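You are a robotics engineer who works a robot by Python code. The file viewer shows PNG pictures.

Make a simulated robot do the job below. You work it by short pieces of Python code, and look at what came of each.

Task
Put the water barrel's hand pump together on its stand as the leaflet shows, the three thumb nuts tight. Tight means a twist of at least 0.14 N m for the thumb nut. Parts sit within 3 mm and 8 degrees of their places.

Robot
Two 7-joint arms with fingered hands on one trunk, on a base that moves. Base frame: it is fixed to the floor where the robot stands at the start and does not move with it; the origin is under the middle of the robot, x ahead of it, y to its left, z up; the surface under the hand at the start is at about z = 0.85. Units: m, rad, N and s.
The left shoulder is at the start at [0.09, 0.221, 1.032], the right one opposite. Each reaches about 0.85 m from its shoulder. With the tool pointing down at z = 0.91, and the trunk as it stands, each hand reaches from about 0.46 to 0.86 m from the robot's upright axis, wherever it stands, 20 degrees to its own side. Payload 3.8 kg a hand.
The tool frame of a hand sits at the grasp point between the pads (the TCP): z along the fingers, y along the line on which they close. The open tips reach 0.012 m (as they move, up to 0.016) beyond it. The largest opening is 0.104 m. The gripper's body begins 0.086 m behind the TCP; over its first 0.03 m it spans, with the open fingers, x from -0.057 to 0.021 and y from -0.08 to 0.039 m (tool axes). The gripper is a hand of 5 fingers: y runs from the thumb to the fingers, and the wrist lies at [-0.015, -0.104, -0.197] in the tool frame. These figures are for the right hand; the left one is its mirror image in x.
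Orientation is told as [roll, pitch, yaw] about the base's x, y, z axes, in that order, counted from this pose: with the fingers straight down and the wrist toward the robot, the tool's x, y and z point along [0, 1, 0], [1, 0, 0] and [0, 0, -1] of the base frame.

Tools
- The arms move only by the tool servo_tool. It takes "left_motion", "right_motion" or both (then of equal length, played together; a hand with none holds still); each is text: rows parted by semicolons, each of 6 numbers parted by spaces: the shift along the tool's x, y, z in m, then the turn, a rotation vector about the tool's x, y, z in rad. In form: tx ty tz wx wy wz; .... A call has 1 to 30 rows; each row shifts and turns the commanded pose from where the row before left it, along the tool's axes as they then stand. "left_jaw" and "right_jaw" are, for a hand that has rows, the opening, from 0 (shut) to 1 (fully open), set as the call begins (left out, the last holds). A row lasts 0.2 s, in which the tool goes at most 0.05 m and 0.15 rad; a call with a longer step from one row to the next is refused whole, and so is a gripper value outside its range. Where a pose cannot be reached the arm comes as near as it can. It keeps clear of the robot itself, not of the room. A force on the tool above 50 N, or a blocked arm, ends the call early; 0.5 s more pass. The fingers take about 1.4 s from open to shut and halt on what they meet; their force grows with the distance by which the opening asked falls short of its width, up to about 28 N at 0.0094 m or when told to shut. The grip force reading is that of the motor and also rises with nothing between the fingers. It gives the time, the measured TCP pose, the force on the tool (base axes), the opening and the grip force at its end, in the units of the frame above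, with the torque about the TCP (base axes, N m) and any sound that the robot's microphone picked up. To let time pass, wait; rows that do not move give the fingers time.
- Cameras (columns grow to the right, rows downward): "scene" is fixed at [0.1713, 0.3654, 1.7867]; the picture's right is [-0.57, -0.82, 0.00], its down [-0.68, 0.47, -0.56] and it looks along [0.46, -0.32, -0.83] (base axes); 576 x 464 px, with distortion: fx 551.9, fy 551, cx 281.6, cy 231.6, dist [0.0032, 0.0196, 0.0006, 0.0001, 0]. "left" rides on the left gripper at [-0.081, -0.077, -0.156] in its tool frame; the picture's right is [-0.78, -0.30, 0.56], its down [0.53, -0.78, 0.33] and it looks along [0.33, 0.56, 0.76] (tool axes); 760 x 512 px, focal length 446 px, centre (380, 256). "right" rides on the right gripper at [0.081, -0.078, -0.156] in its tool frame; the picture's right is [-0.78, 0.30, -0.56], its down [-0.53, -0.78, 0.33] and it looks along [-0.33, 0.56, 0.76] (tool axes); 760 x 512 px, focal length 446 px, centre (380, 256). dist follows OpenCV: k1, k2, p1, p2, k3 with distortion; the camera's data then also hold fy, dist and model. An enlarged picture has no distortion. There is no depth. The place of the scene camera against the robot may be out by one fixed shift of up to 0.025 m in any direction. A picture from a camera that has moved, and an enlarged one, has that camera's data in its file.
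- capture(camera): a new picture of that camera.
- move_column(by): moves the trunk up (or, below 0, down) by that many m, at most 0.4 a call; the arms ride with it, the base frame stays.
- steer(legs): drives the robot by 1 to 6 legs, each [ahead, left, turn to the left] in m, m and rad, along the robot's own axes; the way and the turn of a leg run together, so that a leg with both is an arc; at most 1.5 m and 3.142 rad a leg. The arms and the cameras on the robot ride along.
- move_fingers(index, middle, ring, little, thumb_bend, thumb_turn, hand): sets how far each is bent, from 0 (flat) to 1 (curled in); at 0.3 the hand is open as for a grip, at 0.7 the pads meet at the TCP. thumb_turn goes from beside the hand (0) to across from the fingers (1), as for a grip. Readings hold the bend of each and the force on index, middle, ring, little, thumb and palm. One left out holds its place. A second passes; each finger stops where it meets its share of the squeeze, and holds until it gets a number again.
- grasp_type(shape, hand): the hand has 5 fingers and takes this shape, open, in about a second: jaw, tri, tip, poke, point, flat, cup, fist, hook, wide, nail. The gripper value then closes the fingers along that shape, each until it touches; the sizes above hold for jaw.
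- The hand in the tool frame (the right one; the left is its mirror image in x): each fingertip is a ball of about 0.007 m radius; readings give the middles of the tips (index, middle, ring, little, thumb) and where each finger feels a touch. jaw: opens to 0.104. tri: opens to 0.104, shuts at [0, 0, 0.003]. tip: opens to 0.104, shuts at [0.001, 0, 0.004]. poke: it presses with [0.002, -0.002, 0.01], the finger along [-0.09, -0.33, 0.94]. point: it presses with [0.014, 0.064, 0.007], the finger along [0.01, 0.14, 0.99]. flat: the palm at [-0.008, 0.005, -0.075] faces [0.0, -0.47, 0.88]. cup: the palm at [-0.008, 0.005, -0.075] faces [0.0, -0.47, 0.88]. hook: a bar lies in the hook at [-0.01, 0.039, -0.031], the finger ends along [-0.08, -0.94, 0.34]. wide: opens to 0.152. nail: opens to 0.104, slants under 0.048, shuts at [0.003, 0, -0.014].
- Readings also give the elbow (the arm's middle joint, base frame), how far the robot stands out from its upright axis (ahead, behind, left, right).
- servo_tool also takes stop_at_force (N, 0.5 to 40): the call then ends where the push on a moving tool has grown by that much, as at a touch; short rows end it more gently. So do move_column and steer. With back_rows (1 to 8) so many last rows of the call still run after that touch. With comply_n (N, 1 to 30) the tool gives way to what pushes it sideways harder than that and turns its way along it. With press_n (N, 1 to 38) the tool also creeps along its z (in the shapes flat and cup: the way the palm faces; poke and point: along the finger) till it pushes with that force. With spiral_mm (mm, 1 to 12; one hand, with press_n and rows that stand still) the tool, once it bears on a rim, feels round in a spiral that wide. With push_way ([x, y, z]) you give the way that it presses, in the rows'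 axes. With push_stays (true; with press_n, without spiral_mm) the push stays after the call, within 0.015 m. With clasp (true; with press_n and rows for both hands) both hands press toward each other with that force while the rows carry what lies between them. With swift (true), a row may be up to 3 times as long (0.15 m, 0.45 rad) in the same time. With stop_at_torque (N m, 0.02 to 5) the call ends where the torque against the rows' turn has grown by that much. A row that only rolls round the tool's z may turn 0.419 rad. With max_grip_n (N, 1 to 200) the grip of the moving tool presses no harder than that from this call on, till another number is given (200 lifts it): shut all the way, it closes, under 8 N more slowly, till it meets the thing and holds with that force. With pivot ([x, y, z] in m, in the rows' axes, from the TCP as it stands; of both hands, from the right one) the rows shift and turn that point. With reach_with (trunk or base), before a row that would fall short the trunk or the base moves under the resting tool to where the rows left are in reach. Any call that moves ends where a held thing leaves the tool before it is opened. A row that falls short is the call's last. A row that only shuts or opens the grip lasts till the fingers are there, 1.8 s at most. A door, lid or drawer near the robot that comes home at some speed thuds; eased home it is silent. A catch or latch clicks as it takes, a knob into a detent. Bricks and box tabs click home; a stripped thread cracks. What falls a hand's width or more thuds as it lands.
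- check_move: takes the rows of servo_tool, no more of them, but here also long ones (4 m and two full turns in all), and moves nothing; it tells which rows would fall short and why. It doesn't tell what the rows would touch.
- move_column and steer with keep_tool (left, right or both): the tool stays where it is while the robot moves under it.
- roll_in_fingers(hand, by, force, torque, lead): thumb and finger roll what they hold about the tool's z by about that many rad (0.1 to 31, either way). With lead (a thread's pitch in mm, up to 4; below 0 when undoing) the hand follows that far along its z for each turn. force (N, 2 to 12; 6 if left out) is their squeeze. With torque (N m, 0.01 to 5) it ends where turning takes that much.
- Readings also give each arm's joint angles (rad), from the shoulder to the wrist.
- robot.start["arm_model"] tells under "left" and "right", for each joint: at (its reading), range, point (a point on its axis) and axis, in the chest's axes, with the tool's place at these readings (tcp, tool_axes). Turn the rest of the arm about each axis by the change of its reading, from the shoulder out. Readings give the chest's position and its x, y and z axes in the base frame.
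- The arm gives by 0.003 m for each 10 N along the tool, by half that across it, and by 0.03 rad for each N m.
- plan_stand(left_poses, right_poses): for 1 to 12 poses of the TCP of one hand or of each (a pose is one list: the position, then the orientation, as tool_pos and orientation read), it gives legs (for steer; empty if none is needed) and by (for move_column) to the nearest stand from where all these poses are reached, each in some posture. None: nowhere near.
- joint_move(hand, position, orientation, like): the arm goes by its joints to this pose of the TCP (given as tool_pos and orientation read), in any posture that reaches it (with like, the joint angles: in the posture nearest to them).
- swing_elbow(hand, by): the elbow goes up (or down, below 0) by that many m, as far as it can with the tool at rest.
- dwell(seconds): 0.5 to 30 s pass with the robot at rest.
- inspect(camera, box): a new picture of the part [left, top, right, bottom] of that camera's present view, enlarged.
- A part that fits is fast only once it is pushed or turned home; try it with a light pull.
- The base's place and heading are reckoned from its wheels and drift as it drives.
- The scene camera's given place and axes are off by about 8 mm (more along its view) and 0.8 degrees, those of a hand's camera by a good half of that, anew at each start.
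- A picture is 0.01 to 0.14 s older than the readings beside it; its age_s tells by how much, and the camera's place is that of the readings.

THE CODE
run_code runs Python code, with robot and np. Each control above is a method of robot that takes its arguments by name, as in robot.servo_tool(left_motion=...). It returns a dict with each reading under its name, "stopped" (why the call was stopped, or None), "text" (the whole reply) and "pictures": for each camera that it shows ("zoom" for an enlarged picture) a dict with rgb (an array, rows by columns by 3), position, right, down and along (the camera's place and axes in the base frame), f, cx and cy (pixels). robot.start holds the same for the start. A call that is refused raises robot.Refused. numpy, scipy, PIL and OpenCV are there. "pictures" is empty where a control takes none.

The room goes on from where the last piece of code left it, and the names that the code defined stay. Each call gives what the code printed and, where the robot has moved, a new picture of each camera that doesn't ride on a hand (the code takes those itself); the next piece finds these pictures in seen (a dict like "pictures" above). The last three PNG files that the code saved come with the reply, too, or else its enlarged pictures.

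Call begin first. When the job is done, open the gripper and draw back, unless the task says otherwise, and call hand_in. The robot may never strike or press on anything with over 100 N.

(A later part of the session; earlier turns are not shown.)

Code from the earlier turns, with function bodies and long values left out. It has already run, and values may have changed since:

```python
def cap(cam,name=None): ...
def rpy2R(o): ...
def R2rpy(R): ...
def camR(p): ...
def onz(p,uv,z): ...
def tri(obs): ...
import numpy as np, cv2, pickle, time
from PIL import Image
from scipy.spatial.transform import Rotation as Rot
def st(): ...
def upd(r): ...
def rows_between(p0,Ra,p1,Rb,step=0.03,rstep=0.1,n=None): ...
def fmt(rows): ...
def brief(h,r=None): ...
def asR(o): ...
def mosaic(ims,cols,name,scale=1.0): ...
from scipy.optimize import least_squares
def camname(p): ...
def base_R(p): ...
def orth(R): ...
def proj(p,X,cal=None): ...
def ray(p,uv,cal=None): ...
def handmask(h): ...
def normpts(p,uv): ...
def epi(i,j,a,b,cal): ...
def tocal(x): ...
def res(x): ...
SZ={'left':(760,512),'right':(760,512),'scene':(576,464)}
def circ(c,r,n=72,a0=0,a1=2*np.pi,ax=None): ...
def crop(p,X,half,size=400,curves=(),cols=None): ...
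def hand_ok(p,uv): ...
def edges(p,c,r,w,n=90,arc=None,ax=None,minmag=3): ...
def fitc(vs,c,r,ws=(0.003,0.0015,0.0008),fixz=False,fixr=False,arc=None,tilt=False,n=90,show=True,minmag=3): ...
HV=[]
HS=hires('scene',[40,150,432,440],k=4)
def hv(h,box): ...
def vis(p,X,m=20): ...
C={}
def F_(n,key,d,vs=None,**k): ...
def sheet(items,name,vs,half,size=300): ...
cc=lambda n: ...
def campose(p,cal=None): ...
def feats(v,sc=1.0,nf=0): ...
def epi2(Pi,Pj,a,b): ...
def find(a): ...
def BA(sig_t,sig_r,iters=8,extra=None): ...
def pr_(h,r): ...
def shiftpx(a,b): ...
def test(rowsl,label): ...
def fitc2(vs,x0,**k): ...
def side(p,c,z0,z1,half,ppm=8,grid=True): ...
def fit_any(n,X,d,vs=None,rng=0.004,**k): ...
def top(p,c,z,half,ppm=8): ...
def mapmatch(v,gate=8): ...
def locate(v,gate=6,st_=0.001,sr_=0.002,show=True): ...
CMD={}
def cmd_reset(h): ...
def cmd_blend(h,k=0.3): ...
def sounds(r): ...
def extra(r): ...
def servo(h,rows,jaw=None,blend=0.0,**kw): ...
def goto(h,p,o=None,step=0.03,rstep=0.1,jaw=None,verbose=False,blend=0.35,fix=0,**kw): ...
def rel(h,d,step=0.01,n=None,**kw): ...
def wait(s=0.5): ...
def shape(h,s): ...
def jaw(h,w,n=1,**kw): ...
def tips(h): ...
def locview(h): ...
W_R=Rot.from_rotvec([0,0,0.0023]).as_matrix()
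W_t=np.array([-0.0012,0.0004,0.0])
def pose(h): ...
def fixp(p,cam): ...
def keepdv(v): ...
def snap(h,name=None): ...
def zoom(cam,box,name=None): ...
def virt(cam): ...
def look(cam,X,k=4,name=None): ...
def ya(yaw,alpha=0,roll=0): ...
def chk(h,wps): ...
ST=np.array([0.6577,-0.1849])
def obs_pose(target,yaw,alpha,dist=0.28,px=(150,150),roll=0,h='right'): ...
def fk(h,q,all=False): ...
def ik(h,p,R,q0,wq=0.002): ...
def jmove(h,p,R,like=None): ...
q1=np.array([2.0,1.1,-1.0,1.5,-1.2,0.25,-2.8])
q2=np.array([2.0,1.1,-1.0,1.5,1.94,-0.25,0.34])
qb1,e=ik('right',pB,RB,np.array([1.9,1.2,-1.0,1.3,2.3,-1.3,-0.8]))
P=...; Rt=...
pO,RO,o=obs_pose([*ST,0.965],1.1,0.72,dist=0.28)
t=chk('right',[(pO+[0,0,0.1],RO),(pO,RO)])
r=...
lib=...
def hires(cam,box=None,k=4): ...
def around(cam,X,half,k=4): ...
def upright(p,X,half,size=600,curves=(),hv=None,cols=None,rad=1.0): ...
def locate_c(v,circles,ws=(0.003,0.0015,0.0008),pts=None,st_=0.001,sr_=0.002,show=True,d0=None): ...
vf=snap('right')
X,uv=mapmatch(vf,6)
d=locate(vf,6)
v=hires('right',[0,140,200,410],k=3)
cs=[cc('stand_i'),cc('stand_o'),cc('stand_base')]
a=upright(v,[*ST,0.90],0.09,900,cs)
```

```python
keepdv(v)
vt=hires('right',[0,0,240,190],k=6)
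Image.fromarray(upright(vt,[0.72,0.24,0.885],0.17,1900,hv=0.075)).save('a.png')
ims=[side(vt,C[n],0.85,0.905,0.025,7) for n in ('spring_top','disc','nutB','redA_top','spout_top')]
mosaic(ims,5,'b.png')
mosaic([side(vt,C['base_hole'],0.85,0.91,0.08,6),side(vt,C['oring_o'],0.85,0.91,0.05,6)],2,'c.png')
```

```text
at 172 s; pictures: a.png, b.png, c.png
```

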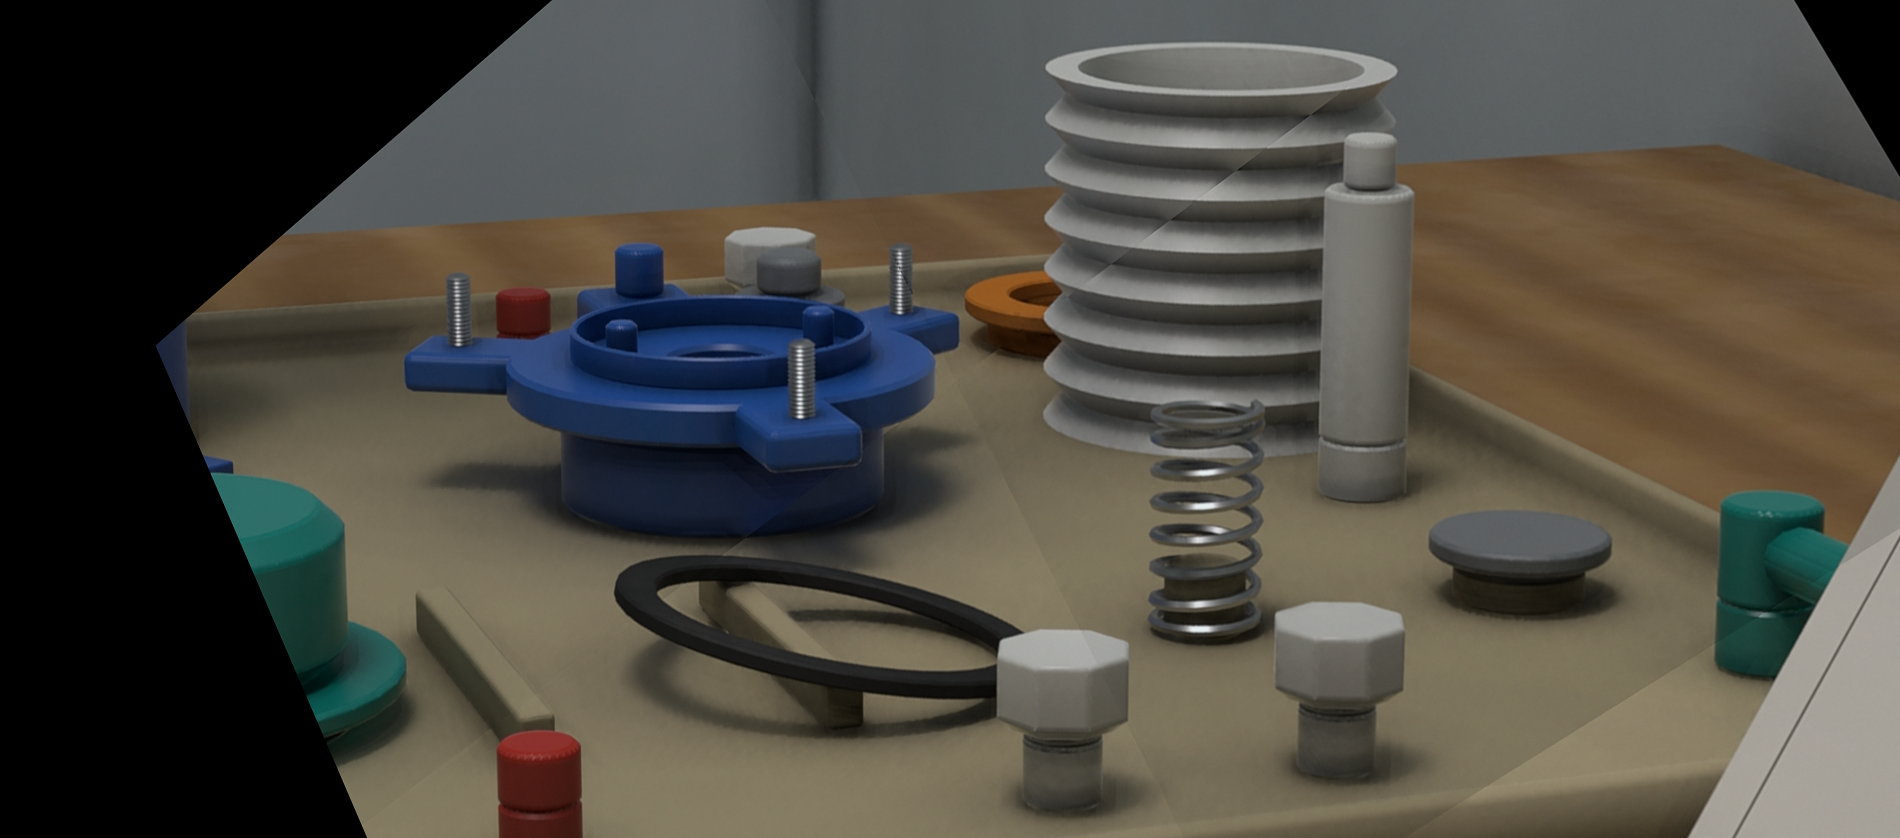

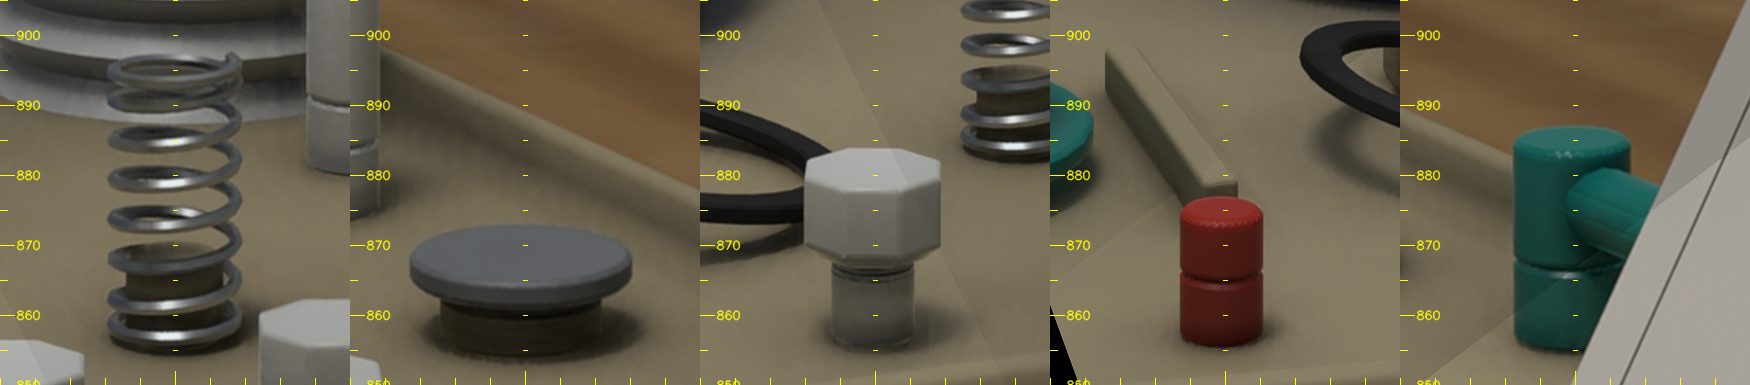

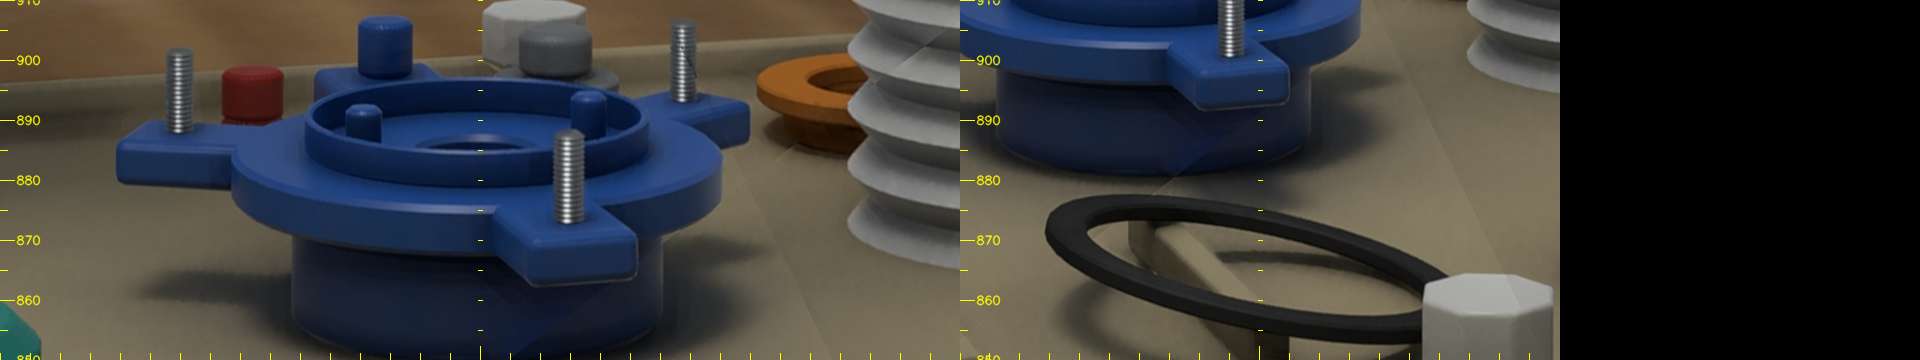

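```python
print(chk('left',[([0.62,0.05,1.10],[0,0,-0.6]),([*ST,1.10],[0,0,-0.6]),([*ST,0.98],[0,0,-0.6])]))
shape('left','tip')
goto('left',[0.62,0.05,1.10],[0,0,-0.6]);goto('left',[*ST,1.06],[0,0,-0.6]);goto('left',[*ST,0.98],[0,0,-0.6],step=0.02,verbose=True)
print(st()['left_joint angles'],st()['left_elbow'],brief('right'),st()['chest position'])
ims=[];ims2=[]
def ball(c,p,r=0.007,n=24):
    o,R=campose(p);a=np.array(c)-o;a/=np.linalg.norm(a);u=np.cross(a,[0.1,0.2,1]);u/=np.linalg.norm(u);w=np.cross(a,u);t=np.arange(n)*2*np.pi/n
    return np.array(c)+r*(np.outer(np.cos(t),u)+np.outer(np.sin(t),w))
for sh,w in (('tip',0.018),('tri',0.018),('nail',0.018)):
    shape('left',sh);jaw('left',w);wait(1.0)
    T=tips('left');p,R=pose('left')
    v=around('right',p+[0,0,0.02],0.05,k=3);ims.append(upright(v,p+[0,0,0.02],0.06,600,[ball(T[i],v) for i in (0,1,4)]))
    v=look('left',p,3);ims2.append(crop(v,p,0.035,600,[ball(T[i],v) for i in (0,1,4)]))
    print(sh,st()['left_fingertips'],st()['left_width'])
mosaic(ims+ims2,3,'a.png')
```

```text
every row is in reach
OFF COMMAND [-3.4 -1.7  7.6]
left pos [ 0.6604 -0.1842  0.9785] rpy [-0.003 -0.002 -0.606] F [0.8, -0.1, 0.8] T [0.0, 0.03, 0.03] w 0.0924 grip 0.0 ff [0.0, 0.1, 0.1, 0.0, 0.0, 0.0] stop=None
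[2.112, 0.014, -1.466, 1.33, 1.36, -1.257, 0.777] [0.4845, 0.1978, 1.1164] right pos [ 0.7281 -0.3373  0.9807] rpy [ 0.002 -0.719  1.091] F [2.1, -0.5, 0.2] T [-0.01, 0.0, 0.0] w 0.0000 grip 0.0 ff [0.0, 0.0, 0.1, 0.1, 0.0, 0.1] stop=None [0.163, -0.0006, 1.0466]
tip [[0.0002, 0.0155, 0.0043], [0.0094, -0.0032, -0.0469], [0.0261, -0.0067, -0.0553], [0.0362, -0.0079, -0.0619], [-0.0002, -0.0174, 0.0024]] 0.0156
tri [[-0.009, 0.0158, 0.0044], [0.0076, 0.0161, 0.004], [0.0256, -0.0066, -0.0562], [0.0373, -0.0083, -0.0624], [-0.0003, -0.017, 0.0027]] 0.0172
nail [[-0.0027, 0.0171, -0.0142], [0.009, -0.0036, -0.0464], [0.0252, -0.0071, -0.0552], [0.036, -0.008, -0.0623], [-0.0016, -0.0167, -0.0151]] 0.0186
at 195 s; pictures: scene, a.png
```

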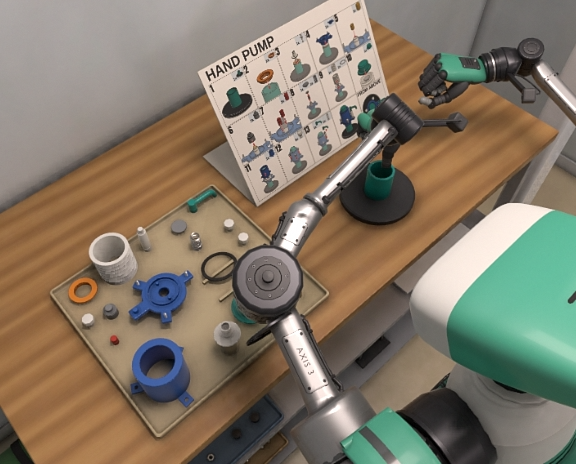

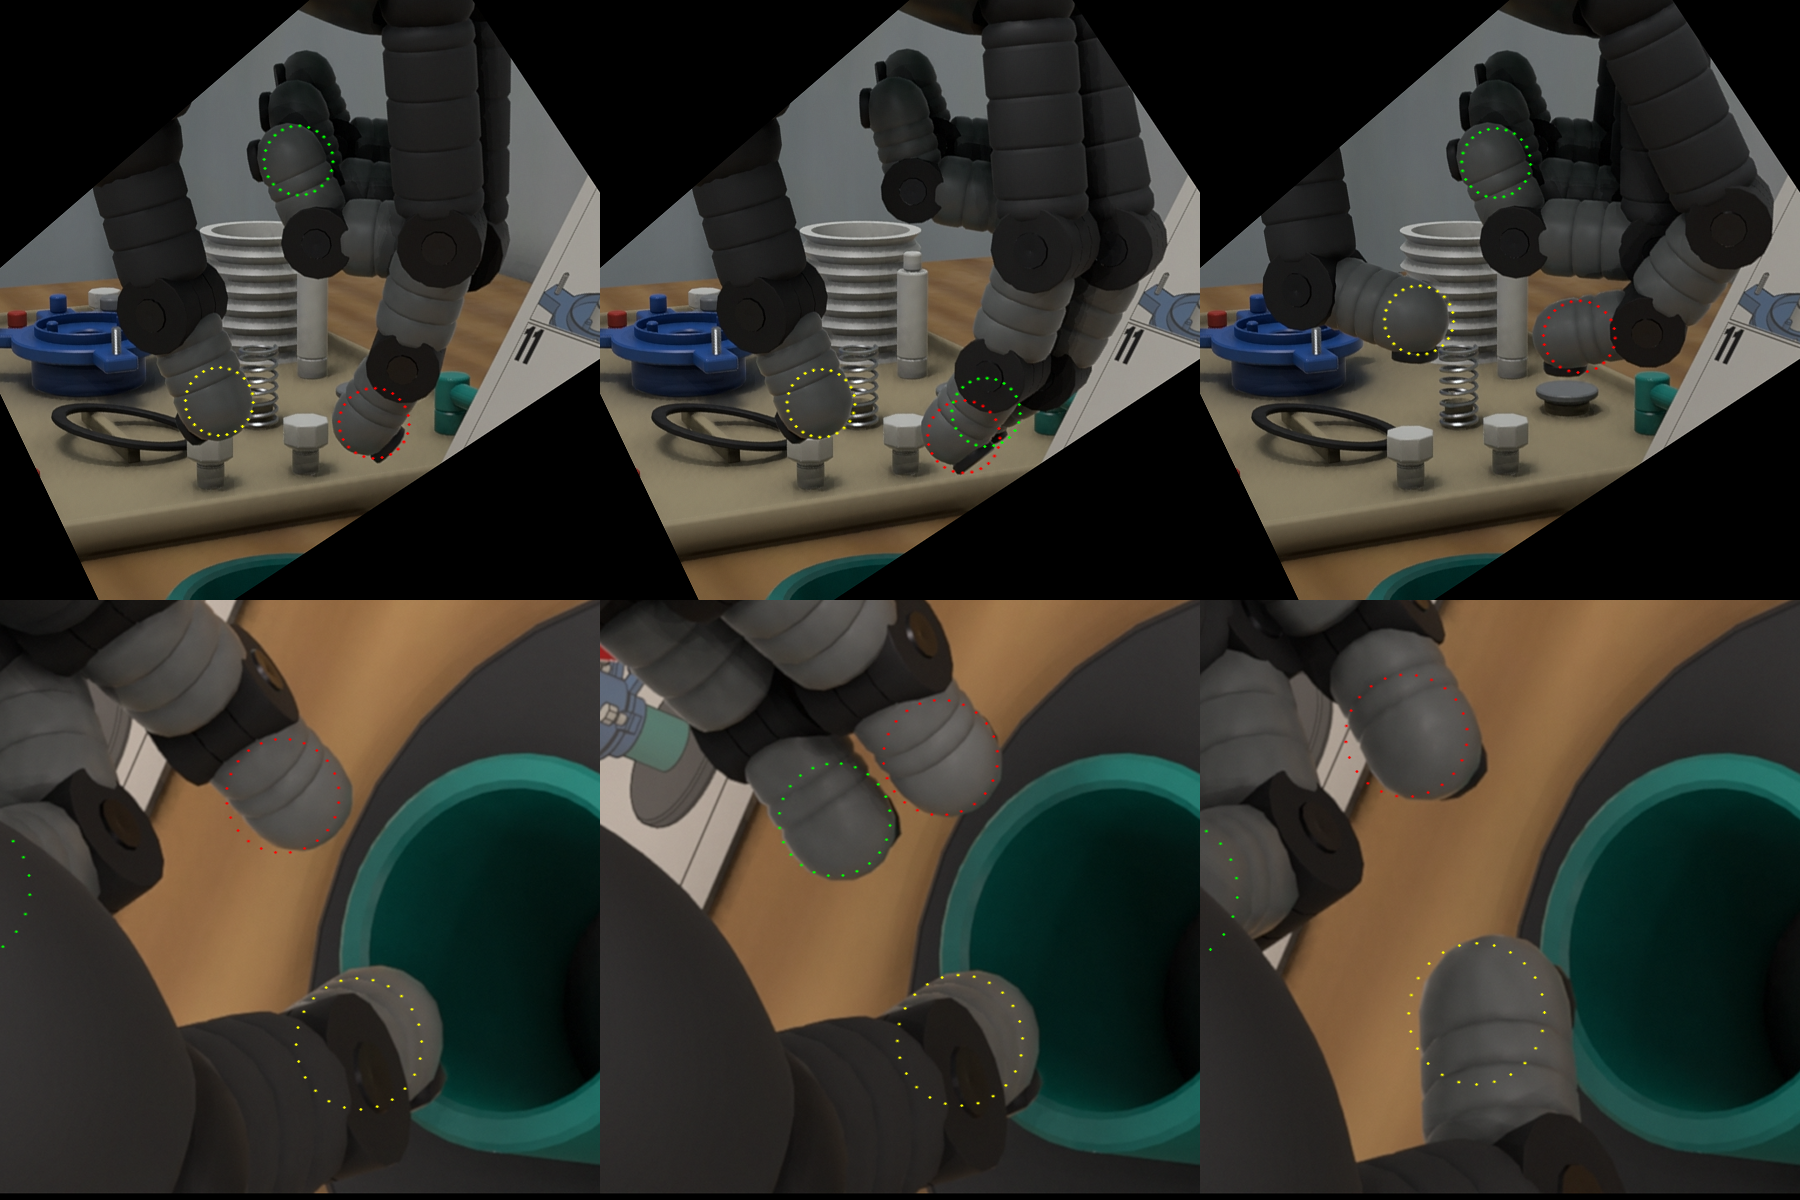

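```python
lib=r'''
def hand_spheres(shape_,w,h='left'):
    """spheres (x,y,z,r) in the tool frame; w = gap between pads"""
    out=[]
    def seg(a,b,ra,rb,n=5):
        for t in np.linspace(0,1,n): out.append(np.r_[np.array(a)*(1-t)+np.array(b)*t,ra*(1-t)+rb*t])
    y=w/2+0.007;s=y-0.0155
    def finger(x,xb,dz=0):
        T=[x,y,0.004+dz];D=[x*.85+xb*.15,0.0215+0.9*s,-0.0065+dz];P=[x*.6+xb*.4,0.0285+0.62*s,-0.031+dz*0.5];M=[xb,0.028,-0.078]
        seg(T,D,0.007,0.008,3);seg(D,P,0.008,0.009);seg(P,M,0.009,0.010)
    def curled(x,z):
        seg([x,0.028,-0.078],[x,0.028,z],0.009,0.009);seg([x,0.028,z],[x,0.002,z],0.009,0.008);seg([x,0.002,z],[x,-0.004,z-0.016],0.008,0.007,3)
    if shape_=='tip': finger(0,-0.010);curled(0.009,-0.031);curled(0.026,-0.039);curled(0.040,-0.046)
    elif shape_=='tri': finger(-0.0085,-0.012);finger(0.0085,0.008);curled(0.026,-0.039);curled(0.040,-0.046)
    else: finger(-0.006,-0.012);finger(0.011,0.008);finger(0.028,0.027,-0.003);finger(0.043,0.046,-0.017)
    T=[0,-y,0.0025];I=[0,-0.029-0.85*s,-0.0165];M=[-0.002,-0.036-0.55*s,-0.050];B=[0,-0.04,-0.095]
    seg(T,I,0.0075,0.009,4);seg(I,M,0.009,0.011);seg(M,B,0.013,0.021)
    for x in (-0.009,0.01,0.03,0.046):
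        for yy,zz in ((0.028,-0.085),(0.005,-0.092),(-0.02,-0.104),(-0.06,-0.11)): out.append([x,yy,zz,0.012])
    out.append([-0.081,-0.077,-0.156,0.03])
    A=np.array(out,float)
    if h=='right': A[:,0]*=-1
    return A
def clearance(p,R,sph,obs,skip=()):
    P=np.array(p)+sph[:,:3]@R.T;res=[]
    for n,L in obs.items():
        if n in skip: continue
        best=1
        for (x,y,r,z0,z1) in L:
            dr=np.hypot(P[:,0]-x,P[:,1]-y)-r;dz=np.maximum(P[:,2]-z1,z0-P[:,2])
            d=np.where((dr>0)&(dz>0),np.hypot(dr,dz),np.maximum(dr,dz))-sph[:,3];best=min(best,d.min())
        res.append((best,n))
    return sorted(res)
def scan(X,z,shape_,w,skip,yaws=np.arange(-1.4,1.41,0.2),h='left',obs=None):
    for yaw in yaws:
        c=clearance([X[0],X[1],z],ya(yaw),hand_spheres(shape_,w,h),obs or OBS,skip)
        print('yaw %.1f'%yaw,' '.join('%s %.0f'%(n,d*1000) for d,n in c[:3]),end=' | ')
    print()
'''
open('lib9.py','w').write(lib);exec(lib)
ZT=0.8565
cor=[]
for uv in [(731,222),(1193,655),None,(92,650)]:
    cor.append(None if uv is None else onz(HS,uv,0.866))
cor[2]=cor[1]+cor[3]-cor[0];print(cor)
ctr=np.mean(cor,0);rim=[]
for a,b in zip(cor,cor[1:]+cor[:1]):
    a=a+(ctr-a)*0.012;b=b+(ctr-b)*0.012
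    for t in np.linspace(0,1,90): q_=a+(b-a)*t;rim.append((q_[0],q_[1],0.0035,0.85,0.867))
def cyl(n,r,z1,z0=0.85): return (C[n][0],C[n][1],r,z0,z1)
def base_obs(c,ang,zp):
    L=[(c[0],c[1],0.041,zp-0.007,zp),(c[0],c[1],0.031,zp-0.027,zp),(c[0],c[1],0.029,zp,zp+0.006)]
    for a in (60,180,300):
        u=np.array([np.cos(ang+np.radians(a)),np.sin(ang+np.radians(a))])
        for r in (0.044,0.053): L.append((*(c[:2]+r*u),0.009,zp-0.007,zp))
        L.append((*(c[:2]+0.052*u),0.0025,zp,zp+0.015))
    u=np.array([np.cos(ang),np.sin(ang)])
    for r in (0.044,0.052,0.06): L.append((*(c[:2]+r*u),0.012,zp-0.007,zp))
    L.append((*(c[:2]+0.06*u),0.005,zp,zp+0.01))
    return L
OBS={'rim':rim,'orange':[cyl('orange_o',0.0265,0.867)],'bellows':[cyl('bell_o',0.036,0.93)],'disc':[cyl('disc',0.016,0.868)],
'stem':[cyl('flange',0.009,0.949),cyl('flange',0.023,0.919,0.914)],'holder':[cyl('flange',0.012,0.90)],
'housing':[cyl('hous_o',0.041,0.94)]+[(C['hous_o'][0]+0.053*np.cos(a),C['hous_o'][1]+0.053*np.sin(a),0.011,0.85,0.861) for a in np.radians([72,192,312])],
'base':base_obs(C['base_hole'],np.radians(98),0.884),'oring':[cyl('oring_o',0.036,0.872)],'push':[cyl('push_fl',0.027,0.895),cyl('push_fl',0.036,0.865)],
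'brass':[cyl('brass_top',0.006,0.870)],'redA':[cyl('redA_top',0.006,0.874)],'redB':[cyl('redB_top',0.006,0.874)],'gcap':[cyl('gcap_top',0.0122,0.875),cyl('gcap_top',0.007,0.884)],
'spring':[cyl('spring_top',0.01,0.896)],'nutA':[cyl('nutA',0.0105,0.881)],'nutB':[cyl('nutB',0.0105,0.881)],'nutC':[cyl('nutC',0.0105,0.881)],'riser':[cyl('riser_top',0.008,0.926)],
'spout':[cyl('spout_top',0.0083,0.885)]+[(0.8415+0.008*t,0.1554-0.056*t,0.006,0.85,0.882) for t in np.linspace(0,1,8)]}
im=top(HS,ctr,ZT,0.22,3.6)
def tp_(P): return (int((0.22-(P[1]-ctr[1]))*3600),int((0.22-(P[0]-ctr[0]))*3600))
for n,L in OBS.items():
    for o_ in L: cv2.circle(im,tp_(o_),int(o_[2]*3600),(255,255,0),1,cv2.LINE_AA)
Image.fromarray(im).save('a.png')
scan(C['orange_o'],0.869,'tri',0.064,['orange'])
```

```text
[array([0.8709, 0.0924, 0.866 ]), array([0.5204, 0.0447, 0.866 ]), array([0.4665, 0.4243, 0.866 ]), array([0.8169, 0.472 , 0.866 ])]
yaw -1.4 bellows -11 rim -4 nutC 48 | yaw -1.2 bellows -13 rim -3 nutC 40 | yaw -1.0 bellows -11 rim -1 nutC 30 | yaw -0.8 rim -6 bellows -5 nutC 21 | yaw -0.6 rim -9 bellows 2 nutC 12 | yaw -0.4 rim -7 nutC 5 bellows 9 | yaw -0.2 rim -9 nutC 3 bellows 16 | yaw -0.0 rim -7 nutC 6 gcap 15 | yaw 0.2 rim -6 gcap 10 nutC 13 | yaw 0.4 rim -8 gcap 9 nutC 22 | yaw 0.6 rim -8 gcap 12 bellows 17 | yaw 0.8 rim -8 bellows 8 gcap 19 | yaw 1.0 rim -8 bellows -1 gcap 28 | yaw 1.2 bellows -10 rim -3 nutC 32 | yaw 1.4 bellows -17 rim -4 nutC 31 |
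at 195 s; pictures: a.png
```

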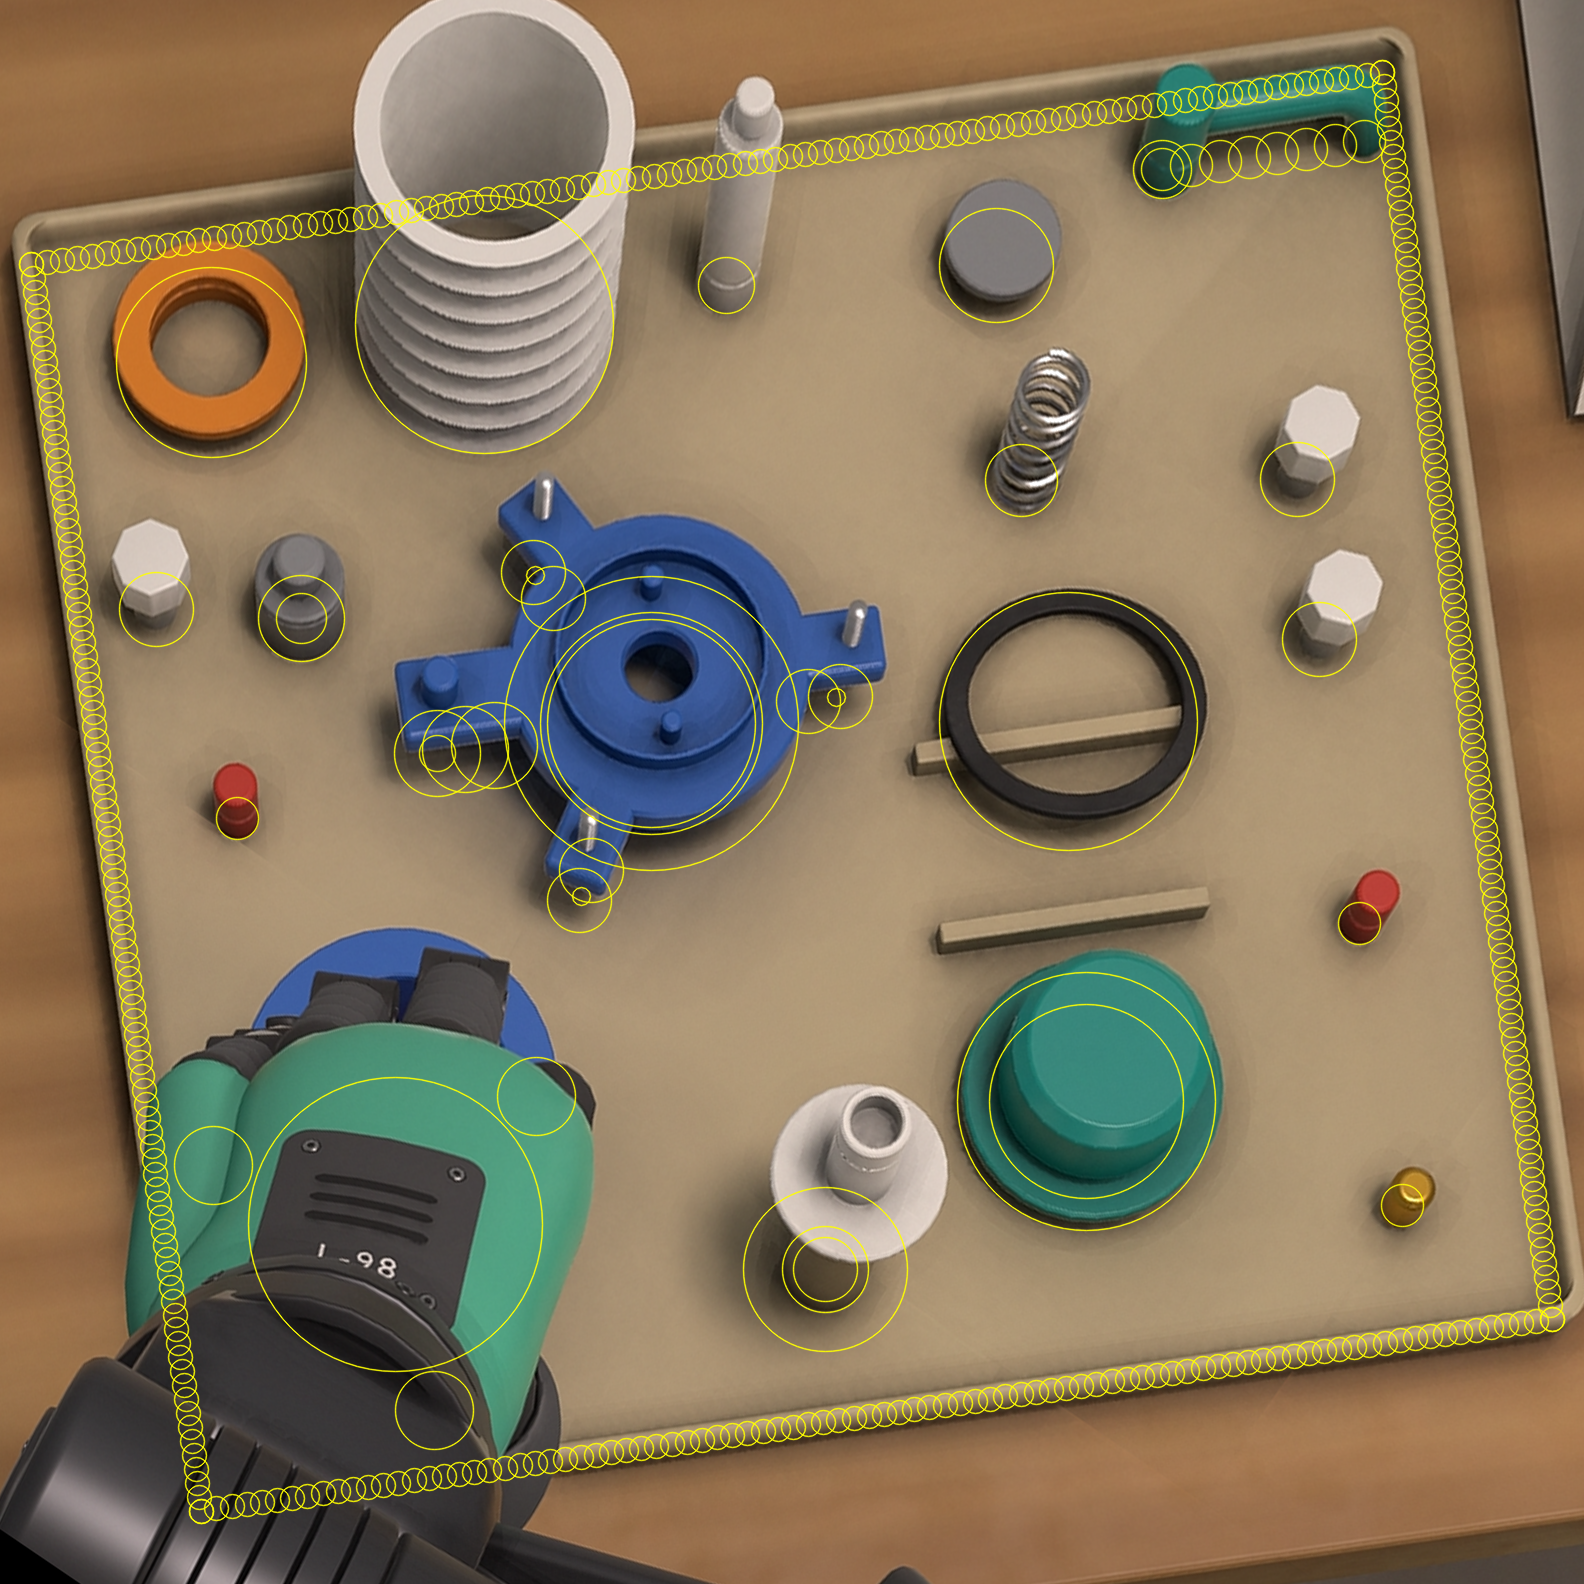

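```python
ims=[]
for z in (0.8565,0.862):
    ims+=[top(v,[0.80,0.43],z,0.06,4) for v in (HV[0],HV[3],HV[6],HS)]
for im in ims:
    for k in range(0,480,40): cv2.line(im,(k,0),(k,8),(255,255,0));cv2.line(im,(0,k),(8,k),(255,255,0))
mosaic(ims,4,'a.png')
```

```text
at 195 s; pictures: a.png
```

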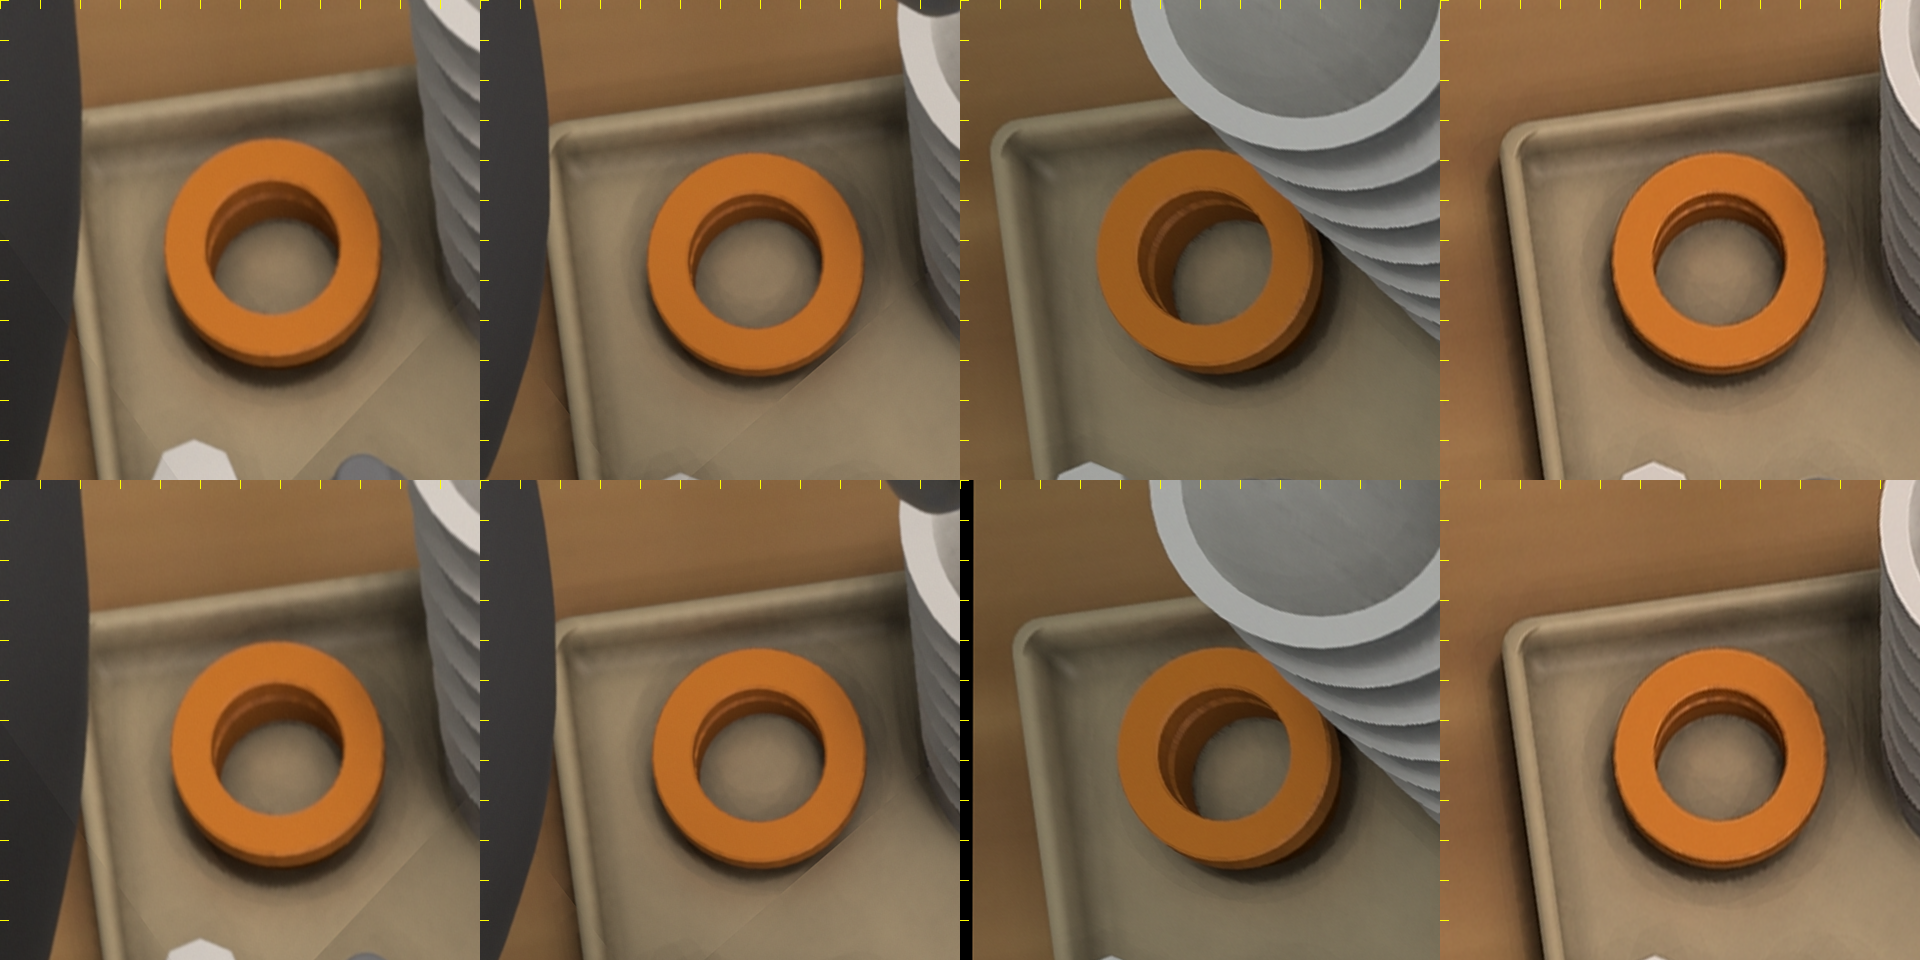

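```python
rim=[]
for a,b in zip(cor,cor[1:]+cor[:1]):
    a=a+(ctr-a)*0.008;b=b+(ctr-b)*0.008
    for t in np.linspace(0,1,120): q_=a+(b-a)*t;rim.append((q_[0],q_[1],0.0027,0.85,0.866))
OBS['rim']=rim
scan(C['orange_o'],0.869,'tip',0.060,['orange'],np.arange(0.6,1.25,0.08))
scan(C['orange_o'],0.869,'tri',0.058,['orange'],np.arange(0.6,1.25,0.08))
scan(C['orange_o'][:2]+[-0.013,0],0.869,'tri',0.061,['orange'],np.arange(0.0,1.0,0.1))
for yaw in (0.3,0.9):
    print(chk('left',[([*ST,1.06],[0,0,-0.6]),([0.65,0.2,1.06],[0,0,0]),([0.788,0.42,1.0],[0,0,yaw]),([0.788,0.42,0.868],[0,0,yaw])]))
```

```text
yaw 0.6 rim -8 gcap 13 bellows 17 | yaw 0.7 rim -6 bellows 13 gcap 16 | yaw 0.8 rim -5 bellows 10 gcap 18 | yaw 0.8 rim -3 bellows 6 gcap 21 | yaw 0.9 rim -2 bellows 2 gcap 25 | yaw 1.0 bellows -1 rim -0 gcap 28 | yaw 1.1 bellows -5 rim 2 gcap 32 | yaw 1.2 bellows -8 rim 4 nutC 33 | yaw 1.2 bellows -11 rim 3 nutC 32 | 
yaw 0.6 rim -8 gcap 14 bellows 17 | yaw 0.7 rim -8 bellows 13 gcap 16 | yaw 0.8 rim -8 bellows 10 gcap 19 | yaw 0.8 rim -8 bellows 6 gcap 22 | yaw 0.9 rim -6 bellows 2 gcap 25 | yaw 1.0 rim -5 bellows -1 gcap 28 | yaw 1.1 bellows -4 rim -3 gcap 32 | yaw 1.2 bellows -8 rim -1 nutC 33 | yaw 1.2 bellows -11 rim 0 nutC 32 | 
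yaw 0.0 rim -1 nutC -1 gcap 8 | yaw 0.1 rim -1 nutC 3 gcap 5 | yaw 0.2 rim -1 gcap 2 nutC 7 | yaw 0.3 rim -1 gcap 0 nutC 12 | yaw 0.4 rim -1 gcap -1 nutC 17 | yaw 0.5 rim -1 gcap -0 nutC 21 | yaw 0.6 rim -0 gcap 2 nutC 26 | yaw 0.7 rim 1 gcap 4 bellows 22 | yaw 0.8 rim 2 gcap 8 bellows 18 | yaw 0.9 rim 2 gcap 12 bellows 13 | 
every row is in reach
every row is in reach
at 195 s; pictures: scene
```

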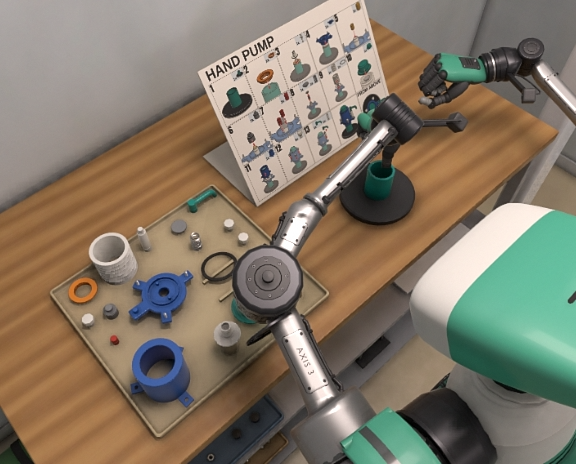

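```python
lib=r'''
def servo(h,rows,jaw=None,blend=0.0,**kw):
    a={h+'_motion':fmt(rows)}
    if jaw is not None: a[h+'_jaw']=float(jaw)
    a.update(kw)
    r=upd(robot.servo_tool(**a));extra(r)
    if r['stopped'] or any(k in kw for k in ('press_n','comply_n','pivot')): cmd_reset(h)
    else:
        p,R=CMD[h]
        for w in rows: p=p+R@np.array(w[:3]);R=R@Rot.from_rotvec(w[3:]).as_matrix()
        CMD[h]=[p,R]
        if np.linalg.norm(p-pose(h)[0])>0.005:
            upd(robot.dwell(seconds=0.5))
        if np.linalg.norm(p-pose(h)[0])>0.008: print('OFF COMMAND',np.round((pose(h)[0]-p)*1000,1));cmd_reset(h)
        elif blend: cmd_blend(h,blend)
    return r
def force(h='left',s=0.6):
    r=wait(s);return np.array(r[h+'_force'])
'''
open('lib10.py','w').write(lib);exec(lib)
goto('left',[*ST,1.06],[0,0,-0.6]);shape('left','poke');print(st()['left_fingertips'])
goto('left',[0.65,0.2,1.06],[0,0,0]);goto('left',[0.788,0.42,1.0],[0,0,0.5],verbose=True)
def tip_to(h,i,X,R,**kw):
    t=np.array(st()[h+'_fingertips'][i]);return goto(h,np.array(X)-asR(R)@t,R,**kw)
tip_to('left',0,[*C['orange_o'][:2],0.905],[0,0,0.5],step=0.02,verbose=True)
r=wait();print(r['text'])
v=snap('left','a.png');T=tips('left');print(T)
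```

```text
[[-0.0003, 0.0067, 0.0054], [0.0095, -0.0028, -0.0433], [0.0245, -0.0072, -0.0499], [0.0395, -0.0084, -0.0547], [-0.0112, 0.0008, -0.0374]]
left pos [0.7906 0.4188 1.0025] rpy [ 0.004 -0.001  0.501] F [-0.3, 0.3, -0.4] T [-0.02, -0.03, 0.03] w 0.0000 grip 0.1 ff [0.0, 0.0, 0.1, 0.0, 0.1, 0.0] stop=None
left pos [0.7899 0.4203 0.9099] rpy [ 0.004 -0.003  0.501] F [-0.4, -0.4, 0.4] T [0.0, -0.02, -0.03] w 0.0000 grip 0.1 ff [0.0, 0.0, 0.1, 0.0, 0.0, 0.0] stop=None
time_s: 205.4
left_tool_pos: [0.7896, 0.4202, 0.9095]
left_orientation: [0.004, -0.001, 0.501]
left_force: [0.2, 0.2, -0.2]
left_mean force: [0.23, -0.45, 0.03]
left_torque: [-0.04, -0.03, 0.0]
left_width: 0.0
left_finger_force: 0.1
left_shape: poke
left_bend: [0.71, 0.93, 0.95, 0.96, 1.0, 1.0]
left_finger forces: [0.0, 0.0, 0.1, 0.0, 0.0, 0.0]
left_fingertips: [[-0.002, -0.0005, 0.0031], [0.0089, -0.004, -0.0465], [0.0251, -0.0072, -0.0546], [0.037, -0.0086, -0.0617], [-0.0061, -0.0029, -0.0406]]
left_joint angles: [2.119, 1.037, -1.733, 1.367, 1.194, -1.23, 0.887]
left_elbow: [0.3723, 0.4556, 1.07]
right_tool_pos: [0.7276, -0.3365, 0.9798]
right_orientation: [0.003, -0.717, 1.091]
right_force: [0.5, -0.5, -0.6]
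right_mean force: [0.12, 0.21, -0.24]
right_torque: [0.01, 0.01, 0.0]
right_width: 0.0
right_finger_force: 0.0
right_shape: fist
right_bend: [1.0, 1.0, 1.0, 1.0, 0.85, 0.85]
right_finger forces: [0.1, 0.0, 0.1, 0.0, 0.0, 0.0]
right_fingertips: [[0.0055, -0.0048, -0.0586], [-0.0107, -0.0075, -0.0568], [-0.0242, -0.0107, -0.0619], [-0.037, -0.0101, -0.0651], [0.0205, 0.0176, -0.019]]
right_joint angles: [1.412, 1.197, -0.859, 1.234, 2.576, -1.211, -1.244]
right_elbow: [0.327, -0.4872, 0.9917]
trunk travel left (down, up): [-0.127, 0.33]
robot x, y, heading: [0.1103, 0.0019, 0.001]
stands out: [0.722, 0.355, 0.521, 0.586]
chest position: [0.1637, -0.0009, 1.0438]
chest axes: [[0.9594, 0.0007, -0.282], [-0.0007, 1.0, 0.0], [0.282, 0.0002, 0.9594]]
[[0.788  0.4204 0.9064]
 [0.7797 0.4281 0.956 ]
 [0.7691 0.4407 0.9642]
 [0.7621 0.4504 0.9713]
 [0.7879 0.4155 0.9501]]
at 205 s; pictures: scene, a.png
```

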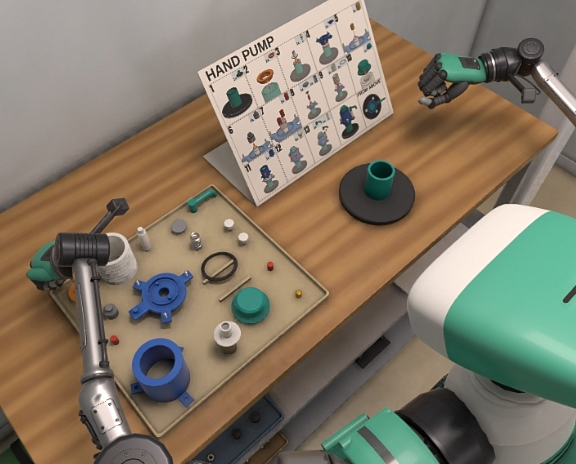

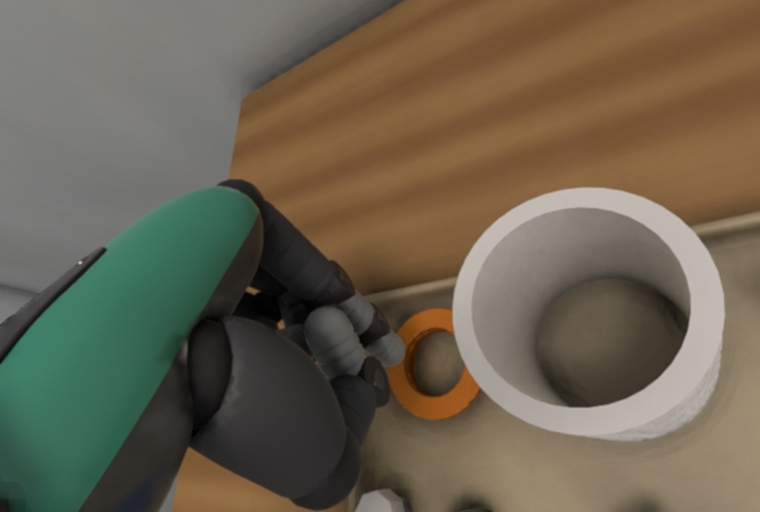

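```python
def force(h='left',s=0.6):
    r=wait(s);return np.array(r[h+'_mean force'])
rel('left',[0,0,-0.03],step=0.01)
r=rel('left',[0,0,-0.018],step=0.002,stop_at_force=2.0);print(brief('left'))
print('force',force(),'tip',tips('left')[0],{k:v for k,v in st().items() if 'touch' in k})
if r['stopped']:
    rel('left',[0,0,0.0025]);print(force(),tips('left')[0])
    T=tips('left')[0];tgt=C['orange_o'][:2]+[-0.017-0.0095,-0.001]
    r=rel('left',[tgt[0]-T[0],tgt[1]-T[1],0],step=0.003,stop_at_force=3);print(brief('left'),tips('left')[0])
    rel('left',[0.005,0,0]);rel('left',[0,0,0.05],step=0.015)
wait();v=snap('left','a.png')
```

```text
>> stopped in row 8 (left hand) : the force on the tool changed by as much as was asked; the commanded pose now lies on the row's line, as far along as the tool got
left pos [0.787  0.4198 0.8673] rpy [ 0.005 -0.003  0.501] F [-0.8, -0.1, 0.9] T [0.01, -0.02, 0.0] w 0.0000 grip 0.0 ff [0.9, 0.1, 0.1, 0.1, 0.0, 0.0] stop=stopped in row 8 (left hand): the force on the tool changed by as much as was asked; the commanded pose now lies on the row's line, as far along as the tool got
force [0.22 0.09 1.01] tip [0.7868 0.421  0.8649] {'left_touch': [[-0.0048, 0.0035, 0.0116], None, None, None, None]}
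[-0.12 -0.32 -0.23] [0.7883 0.4217 0.8669]
left pos [0.7606 0.4173 0.869 ] rpy [ 0.005 -0.003  0.501] F [0.0, 0.9, 0.1] T [-0.01, 0.01, 0.01] w 0.0000 grip 0.1 ff [0.2, 0.0, 0.0, 0.1, 0.0, 0.0] stop=None [0.7605 0.4183 0.8661]
at 215 s; pictures: scene, a.png
```

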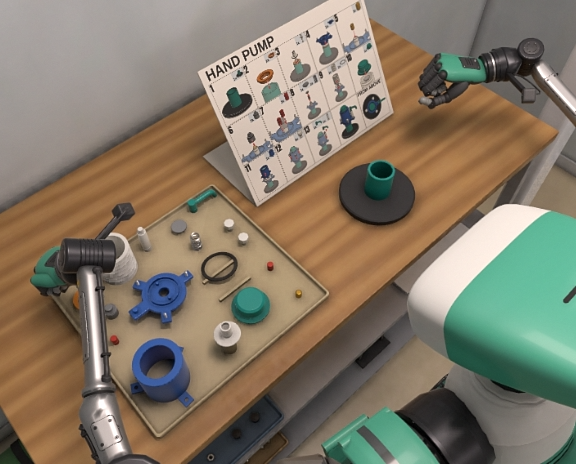

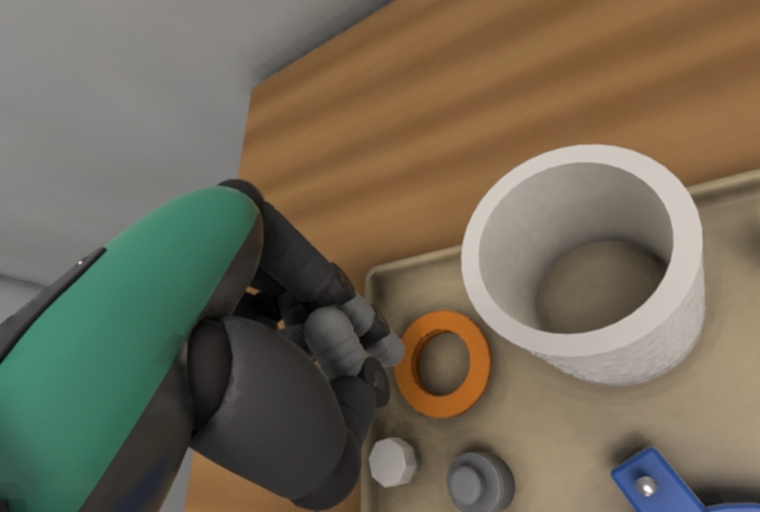

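```python
v=hires('left',[370,135,750,512],k=2)
locate_c(v,[(C['bell_o'],None),(C['bell_i'],None),(C['gcap_top'],None),(C['nutC'],None)])
x=fitc([v],[0.771,0.4186,0.8669],0.0264,fixz=True,fixr=True,ws=(0.004,0.002,0.001),arc=('far',-0.3));x2=fitc([v],x[:3],0.0165,fixz=True,fixr=True,ws=(0.002,0.001))
C['orange_o']=x;C['orange_i']=x2
Image.fromarray(crop(v,x[:3],0.06,600,[cc('orange_o'),cc('orange_i'),cc('gcap_top'),cc('nutC')])).save('a.png')
scan(x,0.869,'tri',0.062,['orange'],np.arange(0.5,1.25,0.1))
```

```text
left dv [-0.8  0.4 -1.  -0.2  1.3  1.1] res mm 0.03(71) 0.03(72) 0.06(51) 0.21(55)
c [0.7677 0.4186 0.8669] d 0.0528  res 0.09(46)
c [0.7678 0.4185 0.8669] d 0.0330  res 0.04(90)
yaw 0.5 gcap -7 rim 5 nutC 20 | yaw 0.6 gcap -4 rim 6 nutC 23 | yaw 0.7 gcap -2 rim 7 bellows 27 | yaw 0.8 gcap 1 rim 4 bellows 23 | yaw 0.9 rim 2 gcap 5 bellows 18 | yaw 1.0 rim 0 gcap 10 bellows 14 | yaw 1.1 rim -1 bellows 9 gcap 14 | yaw 1.2 rim -2 bellows 5 gcap 18 |
at 215 s; pictures: a.png
```

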